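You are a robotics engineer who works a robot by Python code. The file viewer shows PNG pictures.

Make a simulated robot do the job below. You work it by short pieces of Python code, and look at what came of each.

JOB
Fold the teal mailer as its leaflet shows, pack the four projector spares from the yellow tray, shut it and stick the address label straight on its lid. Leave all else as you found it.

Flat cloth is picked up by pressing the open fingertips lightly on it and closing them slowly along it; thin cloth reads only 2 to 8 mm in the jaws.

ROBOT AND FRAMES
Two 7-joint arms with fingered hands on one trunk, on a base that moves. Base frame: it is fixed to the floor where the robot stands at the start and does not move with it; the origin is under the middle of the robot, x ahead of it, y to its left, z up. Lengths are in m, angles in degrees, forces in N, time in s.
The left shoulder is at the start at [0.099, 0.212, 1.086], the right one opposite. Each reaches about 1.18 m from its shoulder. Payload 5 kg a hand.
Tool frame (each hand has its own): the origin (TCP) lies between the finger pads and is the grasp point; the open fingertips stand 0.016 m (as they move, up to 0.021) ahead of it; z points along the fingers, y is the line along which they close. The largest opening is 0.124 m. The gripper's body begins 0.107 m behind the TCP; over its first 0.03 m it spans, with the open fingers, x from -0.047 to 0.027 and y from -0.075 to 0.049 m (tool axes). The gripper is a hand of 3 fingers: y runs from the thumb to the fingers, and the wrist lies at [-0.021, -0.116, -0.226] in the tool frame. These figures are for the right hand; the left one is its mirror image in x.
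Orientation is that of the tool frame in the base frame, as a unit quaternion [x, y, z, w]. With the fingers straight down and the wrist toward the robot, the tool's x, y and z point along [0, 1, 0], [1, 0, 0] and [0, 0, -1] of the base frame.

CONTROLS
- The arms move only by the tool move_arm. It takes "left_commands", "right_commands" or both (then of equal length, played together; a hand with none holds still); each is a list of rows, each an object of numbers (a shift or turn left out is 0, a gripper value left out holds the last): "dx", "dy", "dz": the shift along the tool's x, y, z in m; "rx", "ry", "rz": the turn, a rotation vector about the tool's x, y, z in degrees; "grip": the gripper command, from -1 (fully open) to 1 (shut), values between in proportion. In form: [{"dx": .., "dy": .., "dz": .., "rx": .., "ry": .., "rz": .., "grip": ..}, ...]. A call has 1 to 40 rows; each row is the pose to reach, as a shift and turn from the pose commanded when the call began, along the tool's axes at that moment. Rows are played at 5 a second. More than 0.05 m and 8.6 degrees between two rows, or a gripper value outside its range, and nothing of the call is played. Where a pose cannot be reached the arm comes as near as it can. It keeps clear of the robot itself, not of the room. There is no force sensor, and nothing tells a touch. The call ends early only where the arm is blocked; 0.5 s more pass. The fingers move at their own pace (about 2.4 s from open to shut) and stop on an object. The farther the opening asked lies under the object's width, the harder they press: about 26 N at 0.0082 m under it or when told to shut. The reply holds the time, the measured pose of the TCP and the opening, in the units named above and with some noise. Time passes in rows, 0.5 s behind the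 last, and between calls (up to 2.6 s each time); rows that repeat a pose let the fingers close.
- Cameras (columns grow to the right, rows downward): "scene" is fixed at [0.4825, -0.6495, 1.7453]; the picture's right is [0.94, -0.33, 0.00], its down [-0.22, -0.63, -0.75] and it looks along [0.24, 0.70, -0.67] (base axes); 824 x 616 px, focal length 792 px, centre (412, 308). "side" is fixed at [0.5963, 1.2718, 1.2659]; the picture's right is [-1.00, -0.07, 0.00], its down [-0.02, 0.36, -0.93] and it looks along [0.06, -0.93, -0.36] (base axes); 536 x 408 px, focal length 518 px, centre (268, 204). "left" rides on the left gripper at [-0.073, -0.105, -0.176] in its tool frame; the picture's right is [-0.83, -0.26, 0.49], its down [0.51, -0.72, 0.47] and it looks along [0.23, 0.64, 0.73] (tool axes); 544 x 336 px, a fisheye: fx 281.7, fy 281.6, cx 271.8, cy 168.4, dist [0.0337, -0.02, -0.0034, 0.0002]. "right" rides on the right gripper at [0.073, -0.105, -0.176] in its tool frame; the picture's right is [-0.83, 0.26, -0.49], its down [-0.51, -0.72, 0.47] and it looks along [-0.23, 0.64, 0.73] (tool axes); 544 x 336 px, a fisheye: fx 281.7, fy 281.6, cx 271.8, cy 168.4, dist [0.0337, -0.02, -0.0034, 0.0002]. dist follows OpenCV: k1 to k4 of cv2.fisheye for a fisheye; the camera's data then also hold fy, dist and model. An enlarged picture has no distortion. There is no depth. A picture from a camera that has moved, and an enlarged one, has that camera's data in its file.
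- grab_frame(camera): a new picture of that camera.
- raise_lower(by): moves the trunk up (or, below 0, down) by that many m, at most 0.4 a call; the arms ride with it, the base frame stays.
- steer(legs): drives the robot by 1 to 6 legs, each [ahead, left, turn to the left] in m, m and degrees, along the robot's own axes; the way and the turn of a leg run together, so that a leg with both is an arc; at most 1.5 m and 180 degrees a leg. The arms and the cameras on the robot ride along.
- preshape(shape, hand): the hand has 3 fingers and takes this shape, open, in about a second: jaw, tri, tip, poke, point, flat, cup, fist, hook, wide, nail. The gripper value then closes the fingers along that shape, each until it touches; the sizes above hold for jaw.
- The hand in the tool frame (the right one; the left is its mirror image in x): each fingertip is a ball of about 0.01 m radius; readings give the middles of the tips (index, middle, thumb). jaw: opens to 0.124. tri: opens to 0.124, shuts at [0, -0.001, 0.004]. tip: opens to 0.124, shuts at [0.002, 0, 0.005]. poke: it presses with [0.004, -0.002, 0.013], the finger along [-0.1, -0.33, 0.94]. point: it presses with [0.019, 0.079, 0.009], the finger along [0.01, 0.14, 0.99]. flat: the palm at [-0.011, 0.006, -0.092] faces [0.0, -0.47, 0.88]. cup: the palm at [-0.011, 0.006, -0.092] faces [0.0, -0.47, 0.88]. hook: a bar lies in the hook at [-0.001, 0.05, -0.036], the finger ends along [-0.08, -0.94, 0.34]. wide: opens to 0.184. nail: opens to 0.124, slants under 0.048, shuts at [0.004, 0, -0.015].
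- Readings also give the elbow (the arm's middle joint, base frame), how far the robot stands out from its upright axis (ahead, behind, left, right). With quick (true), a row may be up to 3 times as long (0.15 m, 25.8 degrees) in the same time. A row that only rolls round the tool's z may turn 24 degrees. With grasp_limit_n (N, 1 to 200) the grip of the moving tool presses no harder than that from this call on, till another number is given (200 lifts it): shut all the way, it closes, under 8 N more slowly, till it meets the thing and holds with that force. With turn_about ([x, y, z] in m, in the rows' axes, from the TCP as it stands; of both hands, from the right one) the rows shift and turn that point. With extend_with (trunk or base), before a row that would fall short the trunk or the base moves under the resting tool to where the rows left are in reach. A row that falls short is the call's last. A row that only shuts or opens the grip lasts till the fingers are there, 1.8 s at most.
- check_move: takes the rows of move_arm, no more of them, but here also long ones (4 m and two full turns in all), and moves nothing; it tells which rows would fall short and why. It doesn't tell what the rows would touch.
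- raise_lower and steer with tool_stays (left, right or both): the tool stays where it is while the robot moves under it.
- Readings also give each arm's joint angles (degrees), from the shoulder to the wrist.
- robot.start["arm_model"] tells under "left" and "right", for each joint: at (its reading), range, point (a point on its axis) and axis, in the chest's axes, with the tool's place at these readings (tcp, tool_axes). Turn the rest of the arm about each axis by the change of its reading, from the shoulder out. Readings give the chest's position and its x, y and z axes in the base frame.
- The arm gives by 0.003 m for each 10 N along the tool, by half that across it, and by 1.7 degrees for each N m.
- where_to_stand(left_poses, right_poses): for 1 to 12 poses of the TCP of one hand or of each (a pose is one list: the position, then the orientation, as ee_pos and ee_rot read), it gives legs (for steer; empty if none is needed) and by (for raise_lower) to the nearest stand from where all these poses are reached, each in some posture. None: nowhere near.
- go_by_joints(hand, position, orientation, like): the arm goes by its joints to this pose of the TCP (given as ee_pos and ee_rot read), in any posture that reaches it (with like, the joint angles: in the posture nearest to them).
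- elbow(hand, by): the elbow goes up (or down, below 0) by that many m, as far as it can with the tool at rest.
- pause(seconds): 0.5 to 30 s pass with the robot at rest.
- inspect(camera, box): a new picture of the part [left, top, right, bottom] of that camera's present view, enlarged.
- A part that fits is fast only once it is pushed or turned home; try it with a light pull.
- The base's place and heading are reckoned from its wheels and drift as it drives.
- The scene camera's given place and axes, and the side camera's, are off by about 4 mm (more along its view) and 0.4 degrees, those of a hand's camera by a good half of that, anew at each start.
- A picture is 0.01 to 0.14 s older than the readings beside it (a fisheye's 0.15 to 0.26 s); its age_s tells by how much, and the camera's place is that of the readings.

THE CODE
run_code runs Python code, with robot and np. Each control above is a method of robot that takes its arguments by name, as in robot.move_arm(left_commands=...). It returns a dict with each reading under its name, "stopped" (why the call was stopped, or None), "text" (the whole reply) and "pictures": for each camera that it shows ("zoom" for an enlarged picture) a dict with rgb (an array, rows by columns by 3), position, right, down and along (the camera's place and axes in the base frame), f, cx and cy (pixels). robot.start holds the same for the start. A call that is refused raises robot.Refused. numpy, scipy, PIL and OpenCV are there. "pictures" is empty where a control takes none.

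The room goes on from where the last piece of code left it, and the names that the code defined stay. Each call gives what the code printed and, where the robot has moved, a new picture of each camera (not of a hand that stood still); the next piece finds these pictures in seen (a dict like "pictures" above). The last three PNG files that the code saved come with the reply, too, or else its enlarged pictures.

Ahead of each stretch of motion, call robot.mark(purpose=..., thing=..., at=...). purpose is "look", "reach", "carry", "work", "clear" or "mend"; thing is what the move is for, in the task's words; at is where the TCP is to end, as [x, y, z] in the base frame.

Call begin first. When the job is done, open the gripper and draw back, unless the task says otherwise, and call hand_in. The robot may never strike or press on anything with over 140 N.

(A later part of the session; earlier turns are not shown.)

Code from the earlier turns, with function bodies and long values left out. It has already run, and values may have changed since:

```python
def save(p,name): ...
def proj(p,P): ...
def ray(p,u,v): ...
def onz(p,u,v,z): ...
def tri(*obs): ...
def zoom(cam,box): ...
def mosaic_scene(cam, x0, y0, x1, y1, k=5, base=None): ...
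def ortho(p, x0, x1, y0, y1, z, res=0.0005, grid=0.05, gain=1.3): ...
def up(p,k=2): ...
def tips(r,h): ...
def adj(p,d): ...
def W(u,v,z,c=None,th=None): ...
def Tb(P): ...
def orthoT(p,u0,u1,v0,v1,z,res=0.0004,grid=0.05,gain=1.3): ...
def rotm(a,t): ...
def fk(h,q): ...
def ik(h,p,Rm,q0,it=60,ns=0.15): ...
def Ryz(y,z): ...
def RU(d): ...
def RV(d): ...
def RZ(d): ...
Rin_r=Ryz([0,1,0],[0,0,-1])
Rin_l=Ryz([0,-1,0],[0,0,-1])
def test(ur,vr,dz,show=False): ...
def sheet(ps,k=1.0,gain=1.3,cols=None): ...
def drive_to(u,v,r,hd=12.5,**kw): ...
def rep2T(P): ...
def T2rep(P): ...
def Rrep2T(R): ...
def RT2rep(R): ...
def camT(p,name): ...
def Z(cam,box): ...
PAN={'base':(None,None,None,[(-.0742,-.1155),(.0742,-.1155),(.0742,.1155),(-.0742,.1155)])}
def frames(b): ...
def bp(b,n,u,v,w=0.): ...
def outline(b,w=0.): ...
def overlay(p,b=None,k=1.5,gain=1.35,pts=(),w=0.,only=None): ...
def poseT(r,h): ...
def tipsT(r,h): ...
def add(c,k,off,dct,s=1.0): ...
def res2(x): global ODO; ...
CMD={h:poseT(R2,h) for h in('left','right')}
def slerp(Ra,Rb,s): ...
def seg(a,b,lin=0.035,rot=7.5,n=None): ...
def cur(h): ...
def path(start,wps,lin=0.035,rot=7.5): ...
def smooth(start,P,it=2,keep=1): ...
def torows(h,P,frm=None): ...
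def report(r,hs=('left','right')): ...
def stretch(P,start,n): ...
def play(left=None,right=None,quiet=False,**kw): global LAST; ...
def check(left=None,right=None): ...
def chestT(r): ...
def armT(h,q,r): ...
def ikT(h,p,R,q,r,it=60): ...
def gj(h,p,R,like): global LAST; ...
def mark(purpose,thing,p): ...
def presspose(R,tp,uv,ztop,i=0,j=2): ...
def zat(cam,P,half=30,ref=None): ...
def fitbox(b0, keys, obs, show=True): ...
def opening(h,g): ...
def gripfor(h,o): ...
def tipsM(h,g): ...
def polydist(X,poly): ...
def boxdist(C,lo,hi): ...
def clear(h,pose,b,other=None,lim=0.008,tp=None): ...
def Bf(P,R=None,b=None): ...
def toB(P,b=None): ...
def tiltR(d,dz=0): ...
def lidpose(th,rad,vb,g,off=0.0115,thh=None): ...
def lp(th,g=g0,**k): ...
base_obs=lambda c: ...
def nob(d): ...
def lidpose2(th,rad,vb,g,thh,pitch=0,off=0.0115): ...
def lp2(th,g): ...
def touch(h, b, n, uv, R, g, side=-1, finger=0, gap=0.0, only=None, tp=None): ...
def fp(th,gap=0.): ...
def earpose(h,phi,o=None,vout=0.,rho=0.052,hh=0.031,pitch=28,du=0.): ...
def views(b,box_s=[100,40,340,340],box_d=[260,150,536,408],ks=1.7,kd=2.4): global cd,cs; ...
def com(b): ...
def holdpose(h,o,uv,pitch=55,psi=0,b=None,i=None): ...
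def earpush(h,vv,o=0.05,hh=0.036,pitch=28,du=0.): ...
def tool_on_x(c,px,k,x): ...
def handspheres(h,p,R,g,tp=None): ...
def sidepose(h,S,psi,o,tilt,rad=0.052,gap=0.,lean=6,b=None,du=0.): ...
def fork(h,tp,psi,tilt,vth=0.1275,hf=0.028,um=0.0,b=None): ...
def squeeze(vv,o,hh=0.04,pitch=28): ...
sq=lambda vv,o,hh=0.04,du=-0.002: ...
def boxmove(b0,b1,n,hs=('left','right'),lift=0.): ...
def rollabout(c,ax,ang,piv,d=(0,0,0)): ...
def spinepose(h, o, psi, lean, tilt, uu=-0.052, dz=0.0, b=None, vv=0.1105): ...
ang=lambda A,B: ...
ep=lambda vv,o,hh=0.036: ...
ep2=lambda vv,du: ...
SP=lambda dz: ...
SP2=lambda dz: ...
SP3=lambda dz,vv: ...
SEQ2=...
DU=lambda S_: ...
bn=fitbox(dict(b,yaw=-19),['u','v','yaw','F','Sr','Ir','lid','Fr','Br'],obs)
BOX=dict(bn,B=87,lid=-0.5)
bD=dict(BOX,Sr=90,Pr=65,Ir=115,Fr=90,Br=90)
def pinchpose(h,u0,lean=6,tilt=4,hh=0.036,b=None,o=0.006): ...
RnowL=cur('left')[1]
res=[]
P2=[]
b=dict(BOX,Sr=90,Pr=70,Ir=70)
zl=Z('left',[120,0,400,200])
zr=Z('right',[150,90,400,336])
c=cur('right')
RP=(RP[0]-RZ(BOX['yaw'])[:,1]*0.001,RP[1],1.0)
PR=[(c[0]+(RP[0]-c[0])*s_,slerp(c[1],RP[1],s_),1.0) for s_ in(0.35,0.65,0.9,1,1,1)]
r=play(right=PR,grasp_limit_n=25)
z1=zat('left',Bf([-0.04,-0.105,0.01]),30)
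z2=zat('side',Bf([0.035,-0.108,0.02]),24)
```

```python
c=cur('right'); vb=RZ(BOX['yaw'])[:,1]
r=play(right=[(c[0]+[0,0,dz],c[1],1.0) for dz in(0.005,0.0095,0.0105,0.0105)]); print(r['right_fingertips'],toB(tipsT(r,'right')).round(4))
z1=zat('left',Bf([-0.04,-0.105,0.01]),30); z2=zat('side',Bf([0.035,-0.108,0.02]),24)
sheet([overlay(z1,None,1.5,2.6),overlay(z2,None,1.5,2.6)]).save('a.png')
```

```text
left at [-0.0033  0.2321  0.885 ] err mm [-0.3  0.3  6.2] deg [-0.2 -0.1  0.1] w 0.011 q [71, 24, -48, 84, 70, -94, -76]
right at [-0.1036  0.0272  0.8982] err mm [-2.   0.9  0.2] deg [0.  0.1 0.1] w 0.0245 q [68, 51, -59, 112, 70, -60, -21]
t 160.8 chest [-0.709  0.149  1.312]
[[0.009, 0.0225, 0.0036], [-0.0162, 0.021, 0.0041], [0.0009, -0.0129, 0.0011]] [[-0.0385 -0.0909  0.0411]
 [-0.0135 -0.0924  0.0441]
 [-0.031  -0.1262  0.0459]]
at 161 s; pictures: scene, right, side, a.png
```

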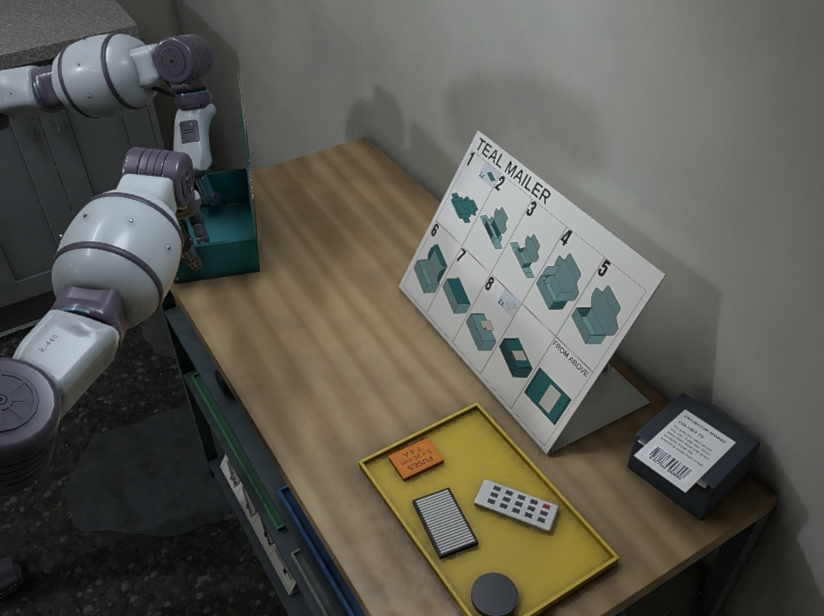

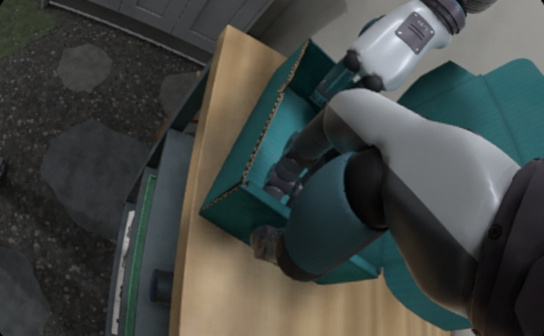

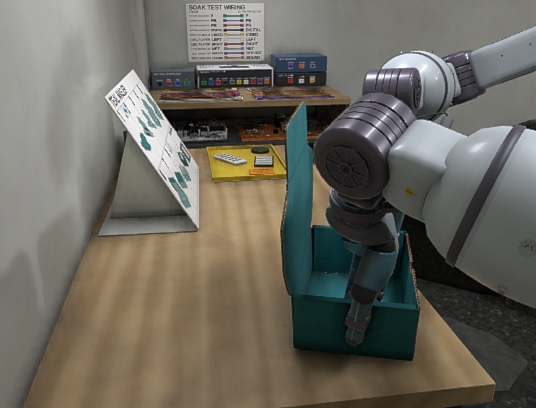

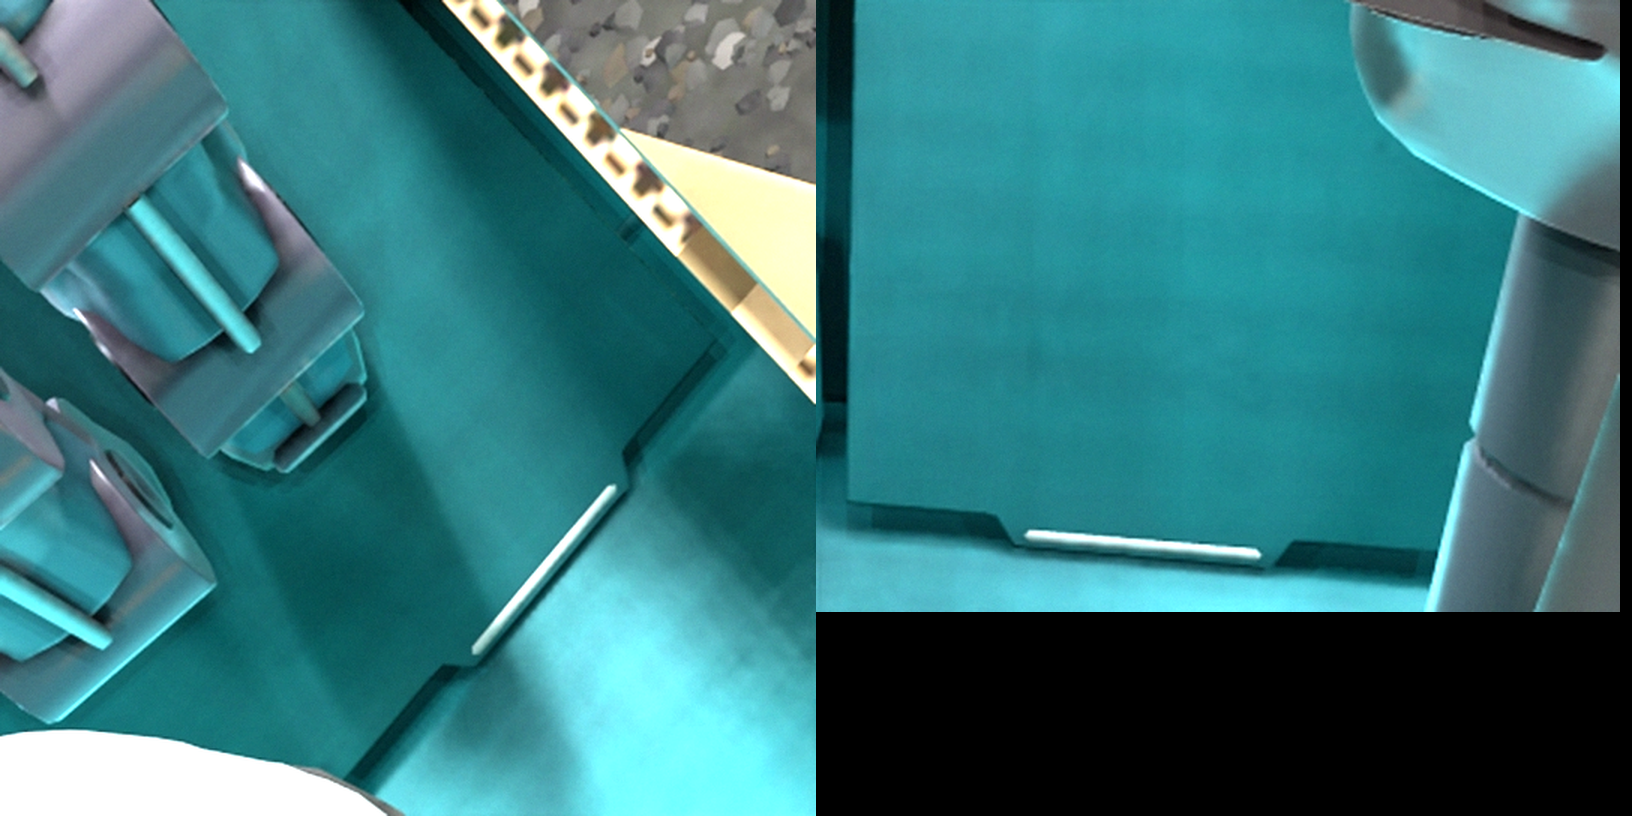

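```python
def RPp(v_,h_,g): 
    P,Rw=Bf([-0.028,v_,h_],RV(-8)@RU(-2)@Rin_r); return (P,Rw,g)
g28=gripfor('right',0.032)
r=play(right=[RPp(-0.108,0.046,g28),RPp(-0.104,0.040,g28),RPp(-0.103,0.031,g28),RPp(-0.103,0.028,g28)],quiet=True); print(r['right_width'],r['right_fingertips'],toB(tipsT(r,'right')).round(4))
r=play(right=[RPp(v_,h_,1.0) for v_,h_ in[(-0.107,0.029),(-0.111,0.030),(-0.113,0.031),(-0.1135,0.0315),(-0.1135,0.0315)]],grasp_limit_n=25); print(r['right_fingertips'],toB(tipsT(r,'right')).round(4))
z1=zat('left',Bf([-0.04,-0.105,0.01]),30); z2=zat('side',Bf([0.035,-0.108,0.02]),24)
sheet([overlay(z1,None,1.5,2.6),overlay(z2,None,1.5,2.6)]).save('a.png')
```

```text
0.0325 [[0.0094, 0.0249, 0.0045], [-0.0162, 0.0237, 0.0039], [0.0004, -0.0209, 0.0019]] [[-0.0379 -0.0794  0.0232]
 [-0.0127 -0.0805  0.0274]
 [-0.0296 -0.125   0.0289]]
left at [-0.0041  0.2322  0.8857] err mm [-1.1  0.3  6.9] deg [-0.3 -0.1  0.2] w 0.0103 q [71, 24, -48, 84, 70, -94, -76]
right at [-0.1027  0.0248  0.8829] err mm [-1.1 -1.5 -0.1] deg [-0.2  0.1  0.1] w 0.0211 q [67, 51, -60, 112, 69, -59, -22]
t 163.7 chest [-0.708  0.147  1.313]
[[0.0086, 0.0148, 0.0029], [-0.0159, 0.0159, 0.0032], [0.0012, -0.0088, 0.0001]] [[-0.0366 -0.1007  0.0268]
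 [-0.0123 -0.0995  0.0298]
 [-0.0298 -0.1241  0.0315]]
at 164 s; pictures: scene, right, side, a.png
```

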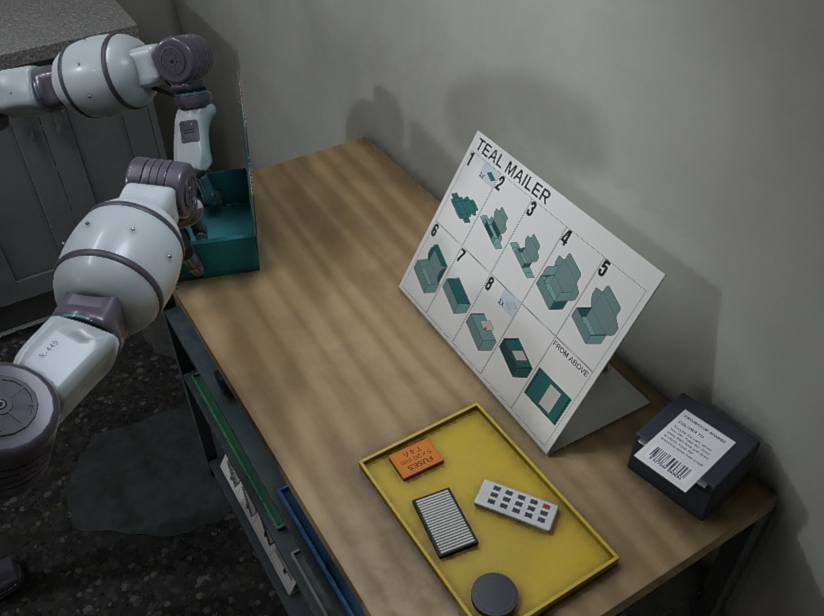

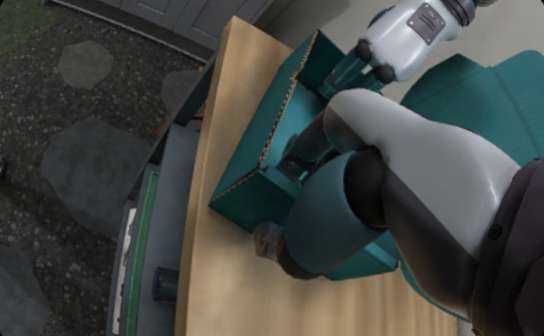

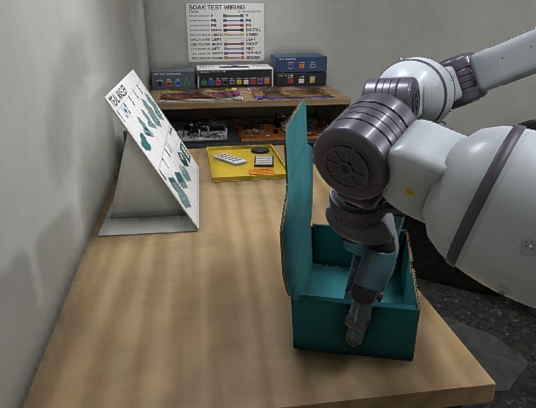

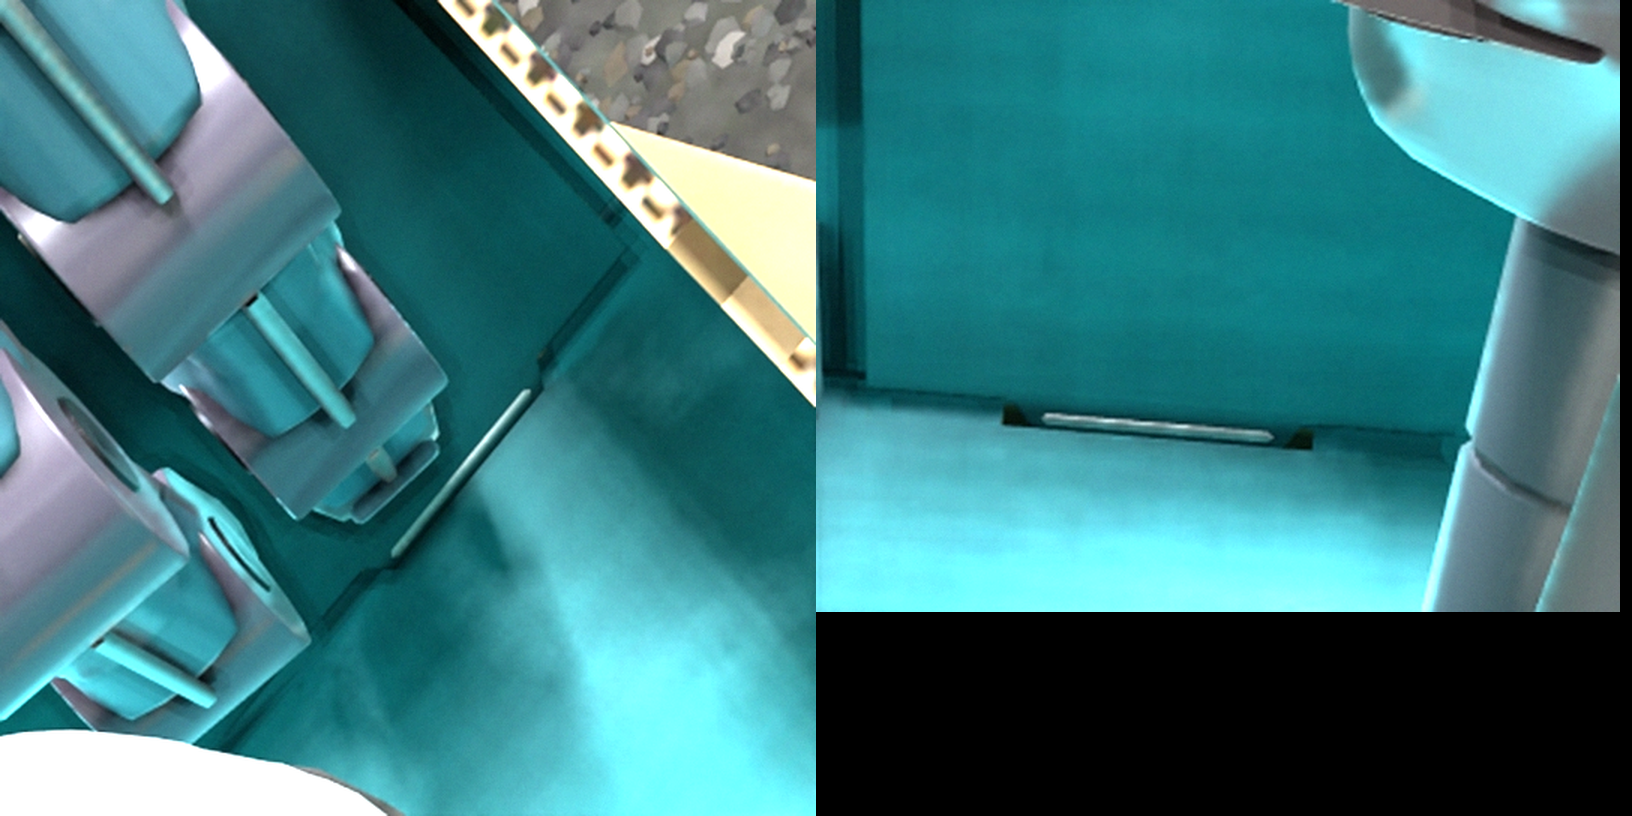

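```python
BOX.update(Sr=90,Pr=82,Ir=98,Fr=90,Br=90)
b0=dict(BOX); b1=dict(BOX,u=-0.036,v=0.125,yaw=0.0)
M=boxmove(b0,b1,5)
for h,ex in(('left',0.0062),('right',0.0)):
    M[h]=[(p+[0,0,ex+0.016*min(1,(i+1)/3)],R,g) for i,(p,R,g) in enumerate(M[h])]
mark('carry','teal mailer',np.array([-0.036,-0.087,0.885])); r=play(**M); r0=r
def ride(r0,r1):
    x0,y0,h0=r0['robot x, y, heading']; x1,y1,h1=r1['robot x, y, heading']; Q=RZ(h1-h0)
    for h in CMD:
        p=Q@(T2rep(CMD[h][0])-[x0,y0,0])+[x1,y1,0]; CMD[h]=(rep2T(p),Q@CMD[h][1])
r=robot.steer(legs=[[0.0,-0.325,0.0]]); LAST=r; print(r['stopped'],r['robot x, y, heading']); ride(r0,r); report(r)
cs=Z('scene',[150,100,450,400]); cd=Z('side',[220,90,440,300]); zr=Z('right',[100,0,436,336]); zl=Z('left',[108,0,444,336])
bb=dict(b1,v=-0.2,z=0.016)
sheet([overlay(cs,bb,1.1,1.6),overlay(cd,bb,1.66,1.6)]).save('a.png'); sheet([overlay(zr,bb,1.6,1.8),overlay(zl,bb,1.6,1.8)]).save('b.png')
```

```text
left at [-0.0359  0.2395  0.9003] err mm [ 0.9  1.6 -0.7] deg [-0.5 -0.1  0.1] w 0.0095 q [67, 27, -45, 94, 65, -92, -55]
right at [-0.0636  0.0116  0.8982] err mm [ 0.4  0.1 -0.8] deg [ 0.3 -0.2  0.1] w 0.0163 q [72, 48, -60, 101, 87, -65, -51]
t 165.3 chest [-0.708  0.149  1.312]
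None [-0.1021, 0.1688, 12.9]
left at [-0.0347 -0.0821  0.9021] err mm [-1.5  2.9  1.1] deg [-0.3  0.1  0.3] w 0.0085 q [67, 27, -45, 94, 65, -92, -55]
right at [-0.0623 -0.3097  0.8978] err mm [-0.7  1.4 -1.2] deg [ 0.2 -0.2 -0.1] w 0.014 q [72, 48, -60, 101, 87, -65, -51]
at 169 s; pictures: scene, right, left, side, a.png, b.png
```

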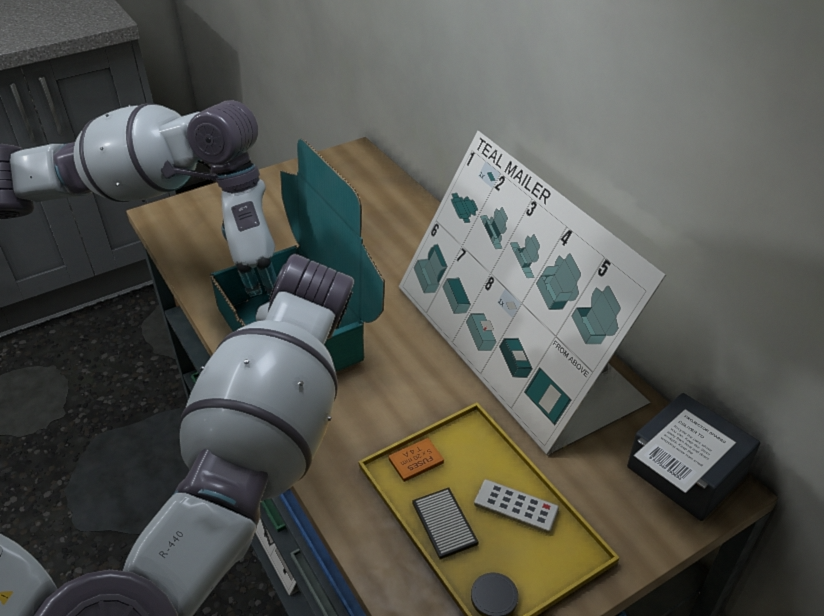

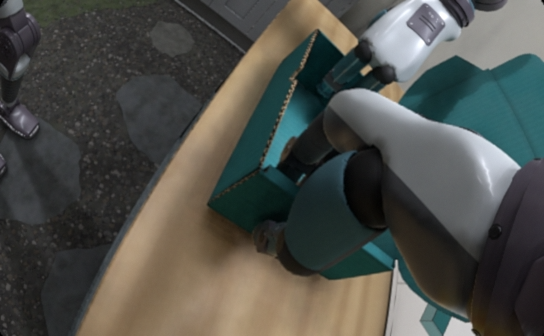

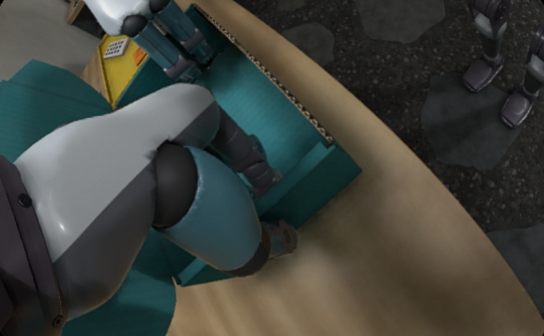

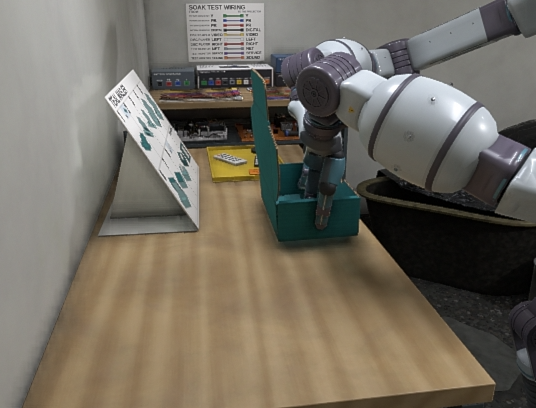

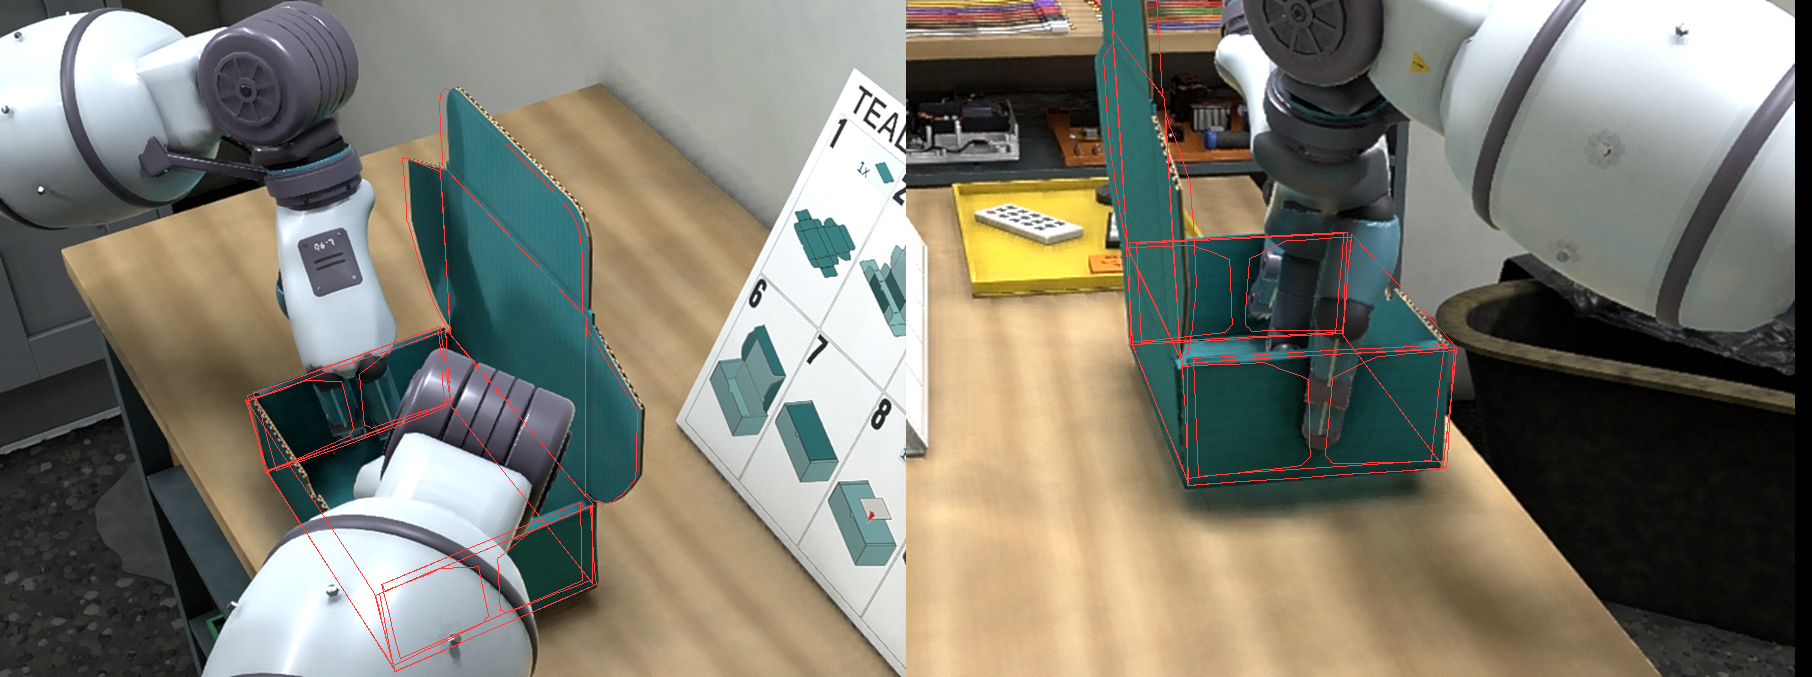

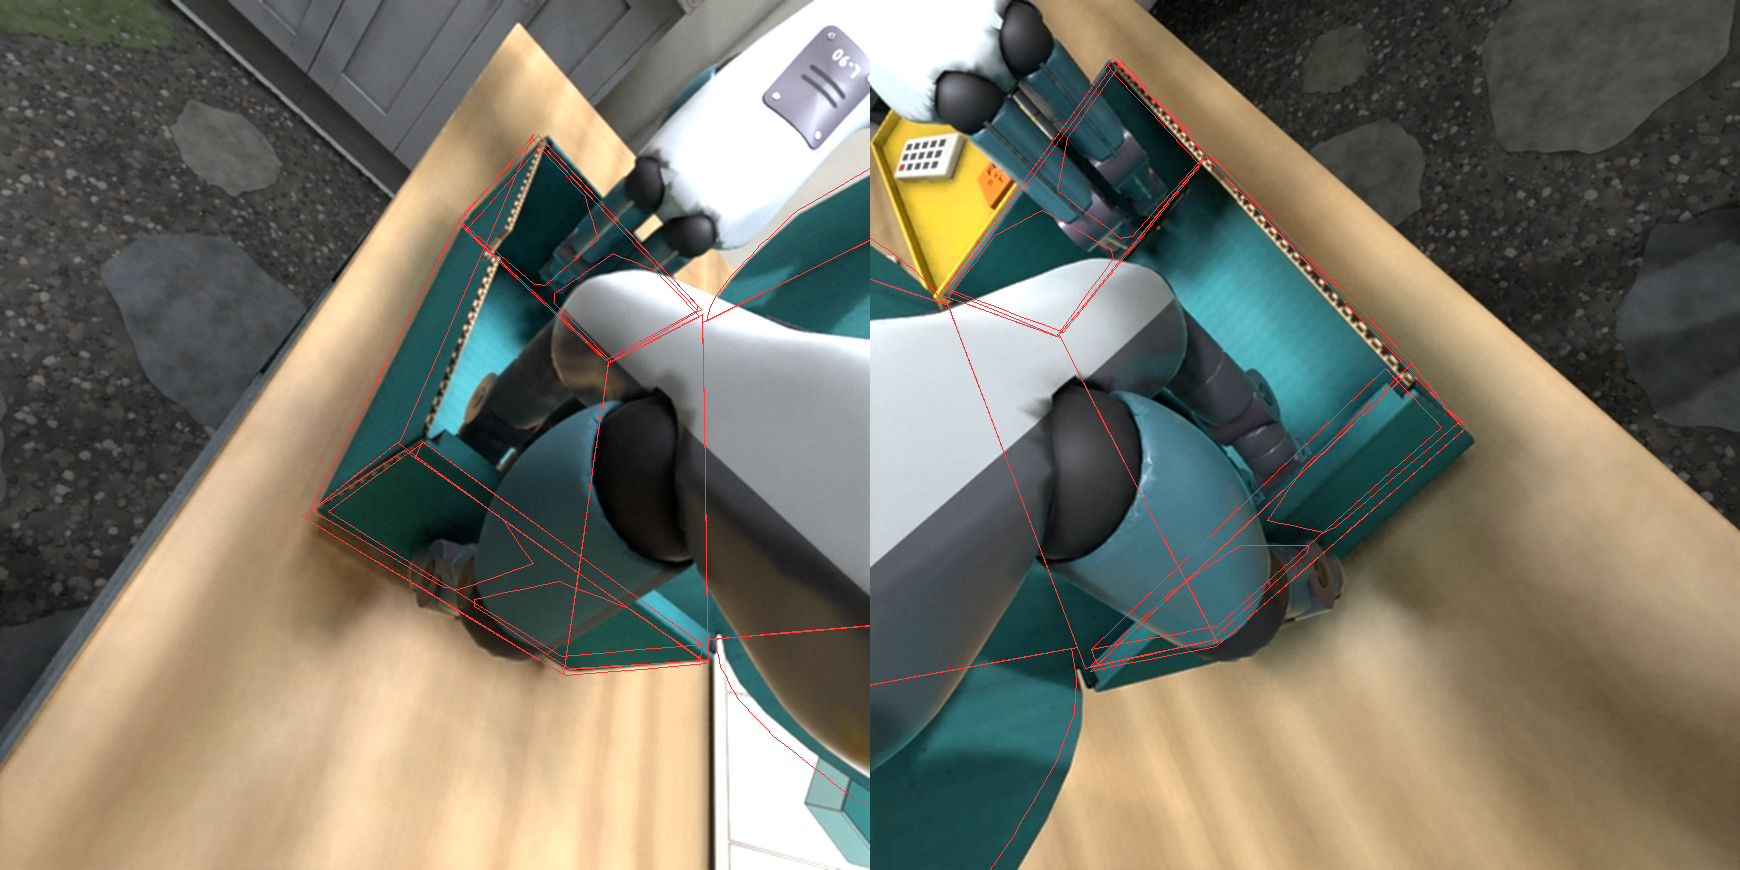

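```python
cL,cR=cur('left'),cur('right'); g3=gripfor('left',0.034)
PLl=[(cL[0]+[0,0,dz],cL[1],g) for dz,g in[(-0.009,1.),(-0.015,1.),(-0.0175,1.),(-0.0175,g3),(-0.0165,g3),(-0.0165,g3)]]
PRr=[(cR[0]+[0,0,dz],cR[1],g) for dz,g in[(-0.009,1.),(-0.014,1.),(-0.016,1.),(-0.016,g3),(-0.015,g3),(-0.015,g3)]]
r=play(left=PLl,right=PRr); print(r['left_fingertips'],r['right_fingertips'])
BOX=dict(b1,u=-0.034,v=-0.198,z=0)
z1=zat('left',Bf([-0.03,-0.105,0.02]),40); z2=zat('right',Bf([-0.03,0.105,0.02]),40); z3=zat('side',Bf([0.0,0.0,0.04]),60); z4=zat('scene',Bf([0.0,0.105,0.02]),50)
sheet([overlay(z1,None,1.5,2.6),overlay(z2,None,1.5,2.6)]).save('a.png'); sheet([overlay(z3,None,1.5,2.4),overlay(z4,None,1.0,2.6)]).save('b.png')
```

```text
left at [-0.0364 -0.0835  0.8859] err mm [-3.2  1.4  1.4] deg [-0.3  0.1  0.3] w 0.0347 q [66, 27, -45, 93, 65, -91, -55]
right at [-0.0653 -0.3099  0.8838] err mm [-3.7  1.3 -0.2] deg [ 0.1 -0.2 -0.2] w 0.034 q [71, 48, -60, 101, 86, -64, -51]
t 171.8 chest [-0.705 -0.169  1.312]
[[-0.0092, 0.0266, 0.0049], [0.0158, 0.0269, 0.0048], [0.0004, -0.0285, 0.0031]] [[0.0099, 0.0261, 0.0041], [-0.0148, 0.0267, 0.0053], [0.0001, -0.028, 0.0046]]
at 172 s; pictures: scene, right, left, side, a.png, b.png
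```

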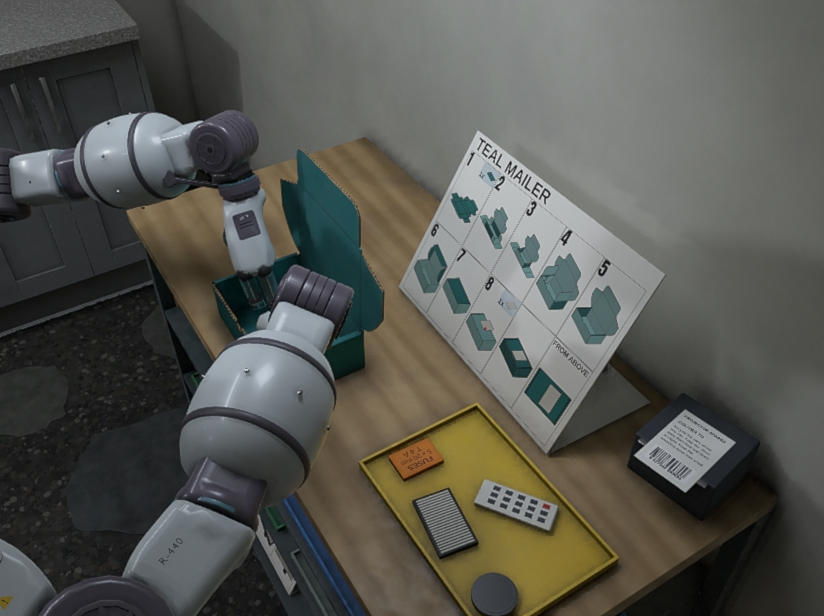

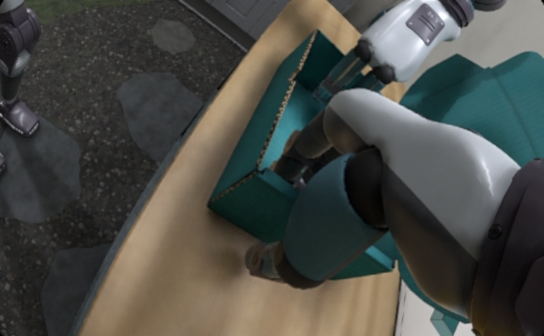

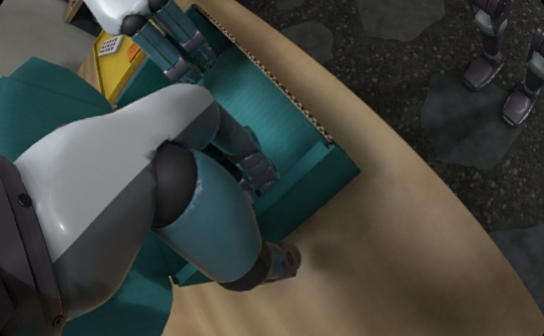

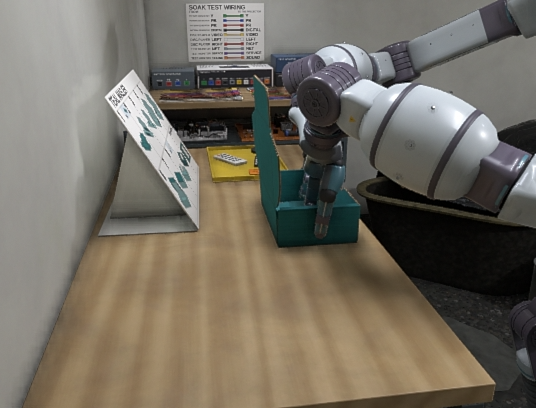

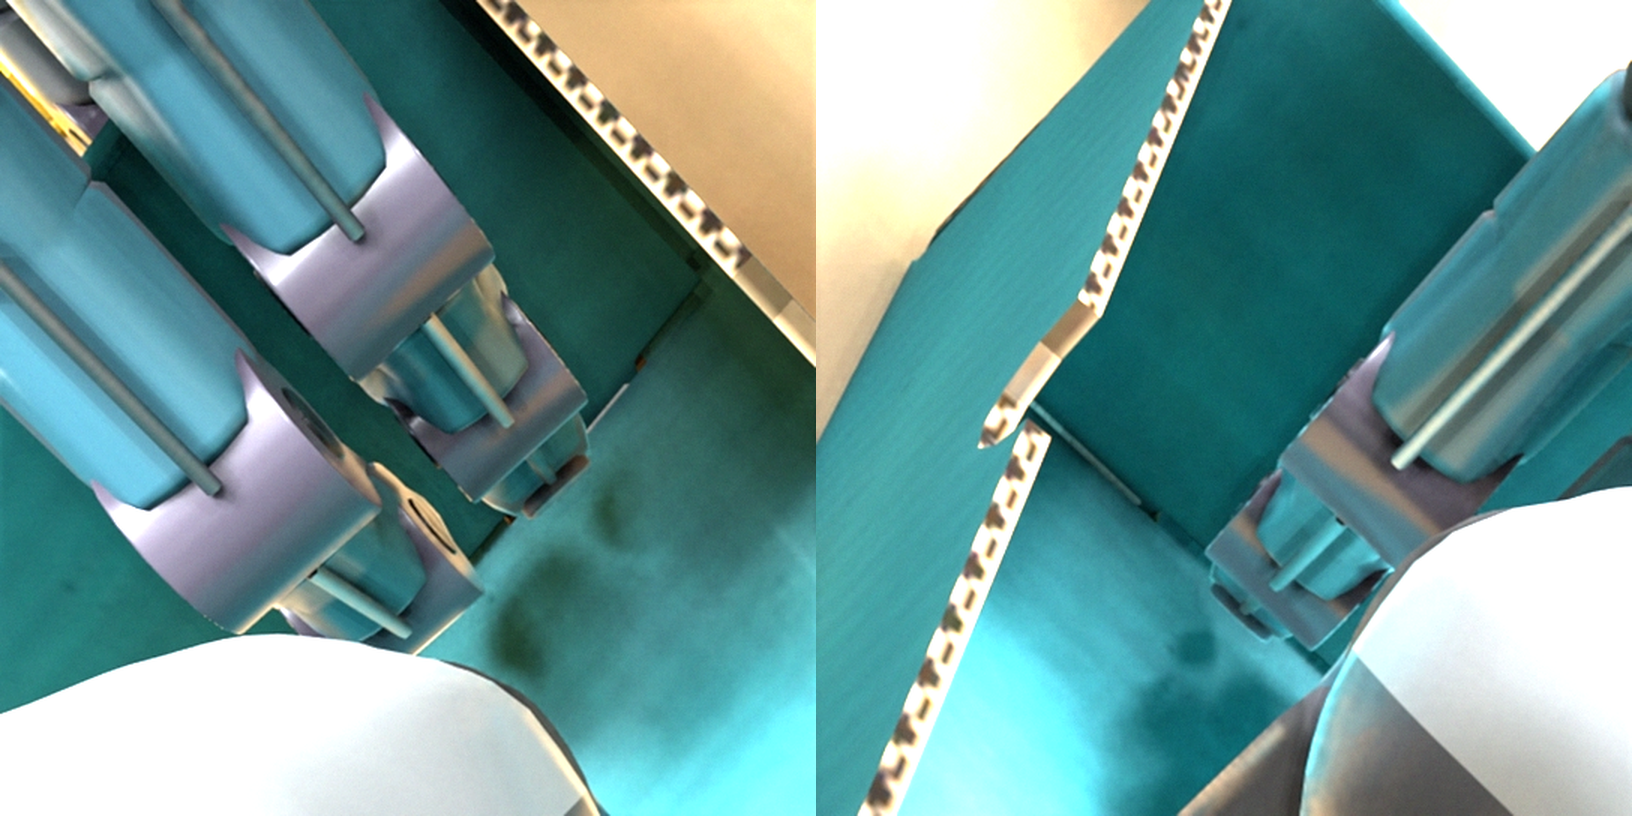

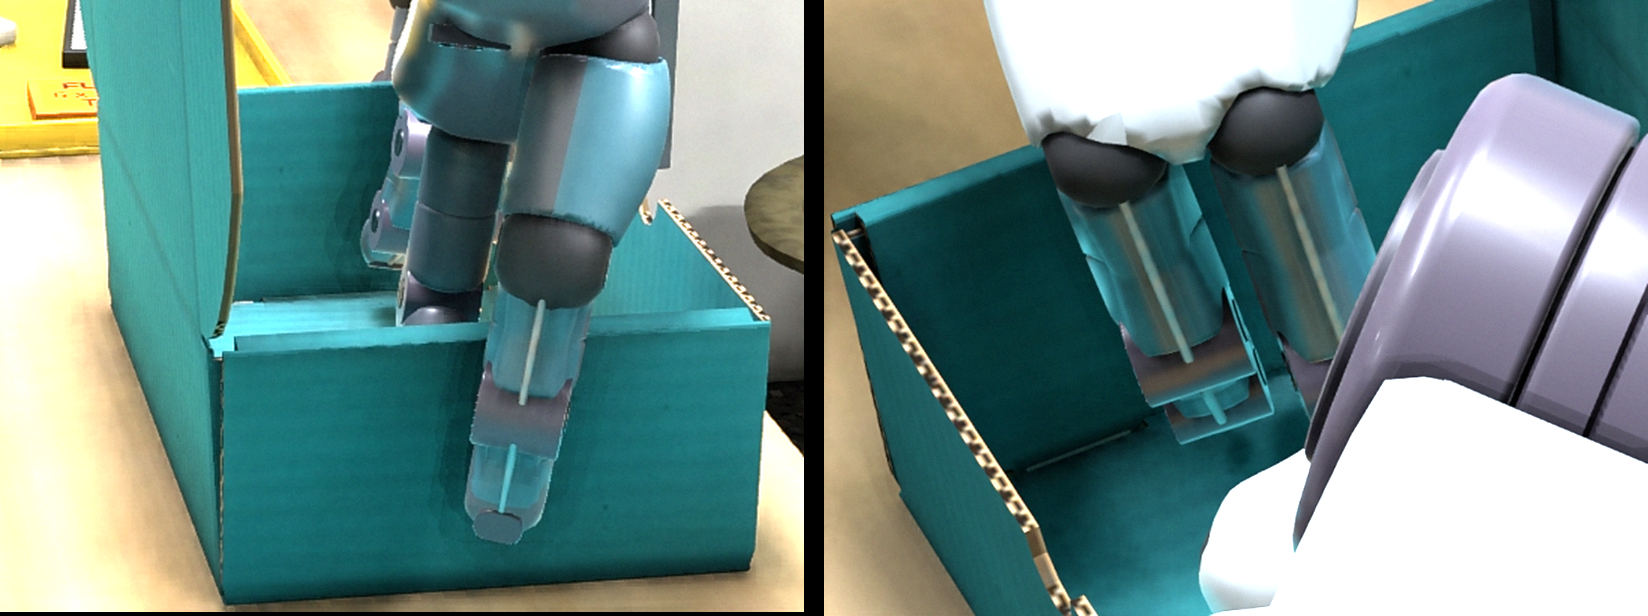

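```python
z1=zat('right',Bf([-0.035,0.107,0.002]),12); z2=zat('left',Bf([-0.052,-0.107,0.002]),12); z3=zat('side',Bf([0.04,-0.107,0.002]),14); z4=zat('scene',Bf([-0.04,0.107,0.002]),18)
sheet([overlay(z1,None,1.5,3.2),overlay(z2,None,1.5,3.2)]).save('a.png'); sheet([overlay(z3,None,1.5,2.4),overlay(z4,None,1.0,3.6)]).save('b.png')
```

```text
at 172 s; pictures: a.png, b.png
```

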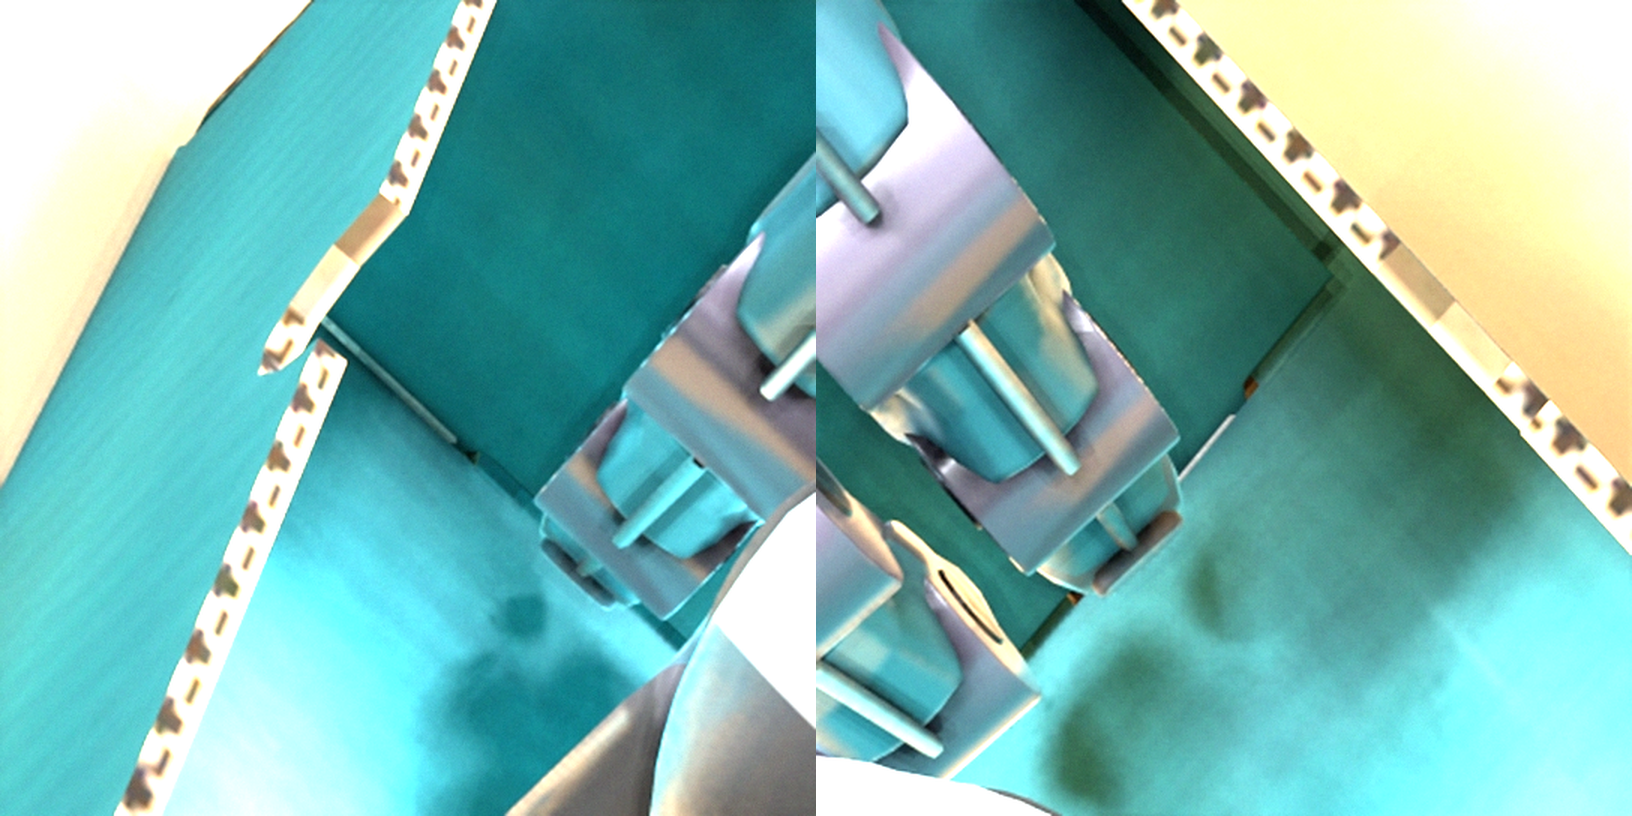

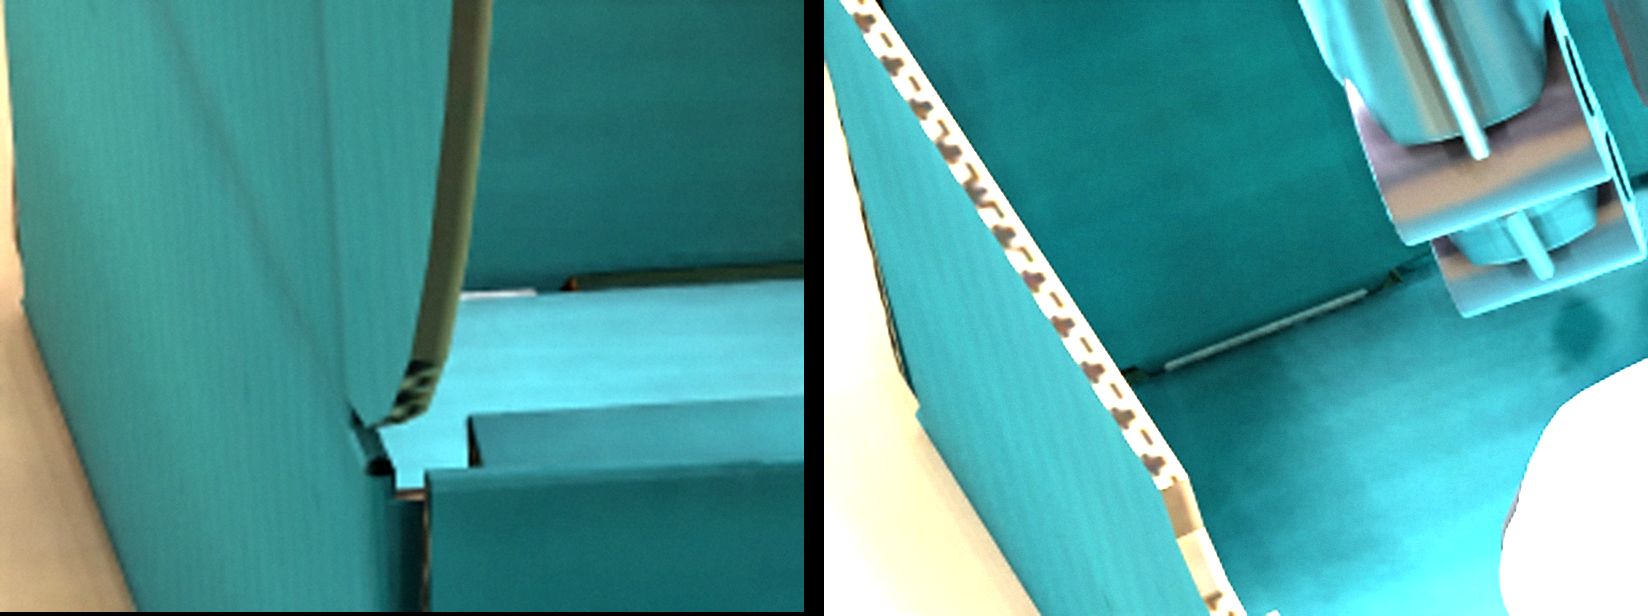

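```python
BOX.update(Pl=77,Il=103,Pr=83,Ir=97,F=88,B=87)
def Rdown(yaw,pitch=0,roll=0):
    # y axis at 'yaw' from +u (toward +v), fingers down; pitch>0 leans the body toward the thumb side
    return RZ(yaw)@RV(-pitch)@RU(roll)@Ryz([1,0,0],[0,0,-1])
print(Rdown(0,10).round(2),Rdown(0,0,10).round(2))
def minclear(h,pose,b):
    C,Rr,N=handspheres(h,*pose); Fm=frames(b)
    return min((polydist((C-Fm[n][1])@Fm[n][0],PAN[n][3])-Rr-0.0015).min() for n in('F','B','Il','Ir','lid','tuck','Dl','Dr'))
for o in(0.054,0.066,0.076,0.10):
  for yaw in(0,30,45,60,90):
    ok=[]
    for u_ in np.arange(-0.05,0.051,0.01):
        vs=[v_ for v_ in np.arange(-0.08,0.081,0.01) if minclear('right',Bf([u_,v_,0.021],Rdown(yaw))+(gripfor('right',o),),BOX)>0.001]
        if vs: ok.append((round(u_*100),round(min(vs)*100),round(max(vs)*100)))
    print(o,yaw,ok)
zt=Z('scene',[350,390,630,616]); overlay(zt,None,1.7,1.3).save('a.png')
```

```text
[[ 0.    0.98  0.17]
 [ 1.    0.    0.  ]
 [ 0.    0.17 -0.98]] [[ 0.    1.    0.  ]
 [ 0.98  0.    0.17]
 [ 0.17  0.   -0.98]]
0.054 0 [(0, -7, 8)]
0.054 30 [(-1, -6, 6), (0, -6, 6)]
0.054 45 [(-2, -5, 5), (-1, -5, 5), (0, -5, 5)]
0.054 60 [(-3, -4, 4), (-2, -4, 4), (-1, -4, 4), (0, -4, 4), (1, -4, 4)]
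0.054 90 [(-5, -3, 3), (-4, -3, 3), (-3, -3, 3), (-2, -3, 3), (-1, -3, 3), (0, -3, 3), (1, -3, 0)]
0.066 0 [(-5, -7, 8), (0, -7, 8)]
0.066 30 [(-1, -6, 6), (0, -6, 6)]
0.066 45 [(-2, -5, 5), (-1, -5, 5), (0, -5, 5)]
0.066 60 [(-3, -4, 4), (-2, -4, 4), (-1, -4, 4), (0, -4, 4), (1, -4, 4)]
0.066 90 [(-5, -3, 3), (-4, -3, 3), (-3, -3, 3), (-2, -3, 3), (-1, -3, 3), (0, -3, 3), (1, -3, 0)]
0.076 0 [(-5, -7, 8)]
0.076 30 [(-5, -8, 5), (-1, -6, 5)]
0.076 45 [(-2, -5, 5), (-1, -5, 5), (0, -5, 5)]
0.076 60 [(-3, -4, 4), (-2, -4, 4), (-1, -4, 4), (0, -4, 4), (1, -4, 4)]
0.076 90 [(-5, -8, 8), (-4, -8, 8), (-3, -8, 8), (-2, -8, 8), (-1, -8, 8), (0, -8, 8), (1, -8, 0), (2, -8, -8)]
0.1 0 [(-5, -7, 8), (-4, -7, 8)]
0.1 30 [(-5, -8, 5)]
0.1 45 [(-1, -5, 4), (0, -5, 4)]
0.1 60 [(-4, -8, -8), (-3, -8, 8), (-2, -8, 8), (-1, -8, 8), (0, -8, 8), (1, -8, 8)]
0.1 90 [(-5, -8, 8), (-4, -8, 8), (-3, -8, 8), (-2, -8, 8), (-1, -8, 8), (0, -8, 8), (1, -8, 0), (2, -8, -7)]
at 172 s; pictures: a.png
```

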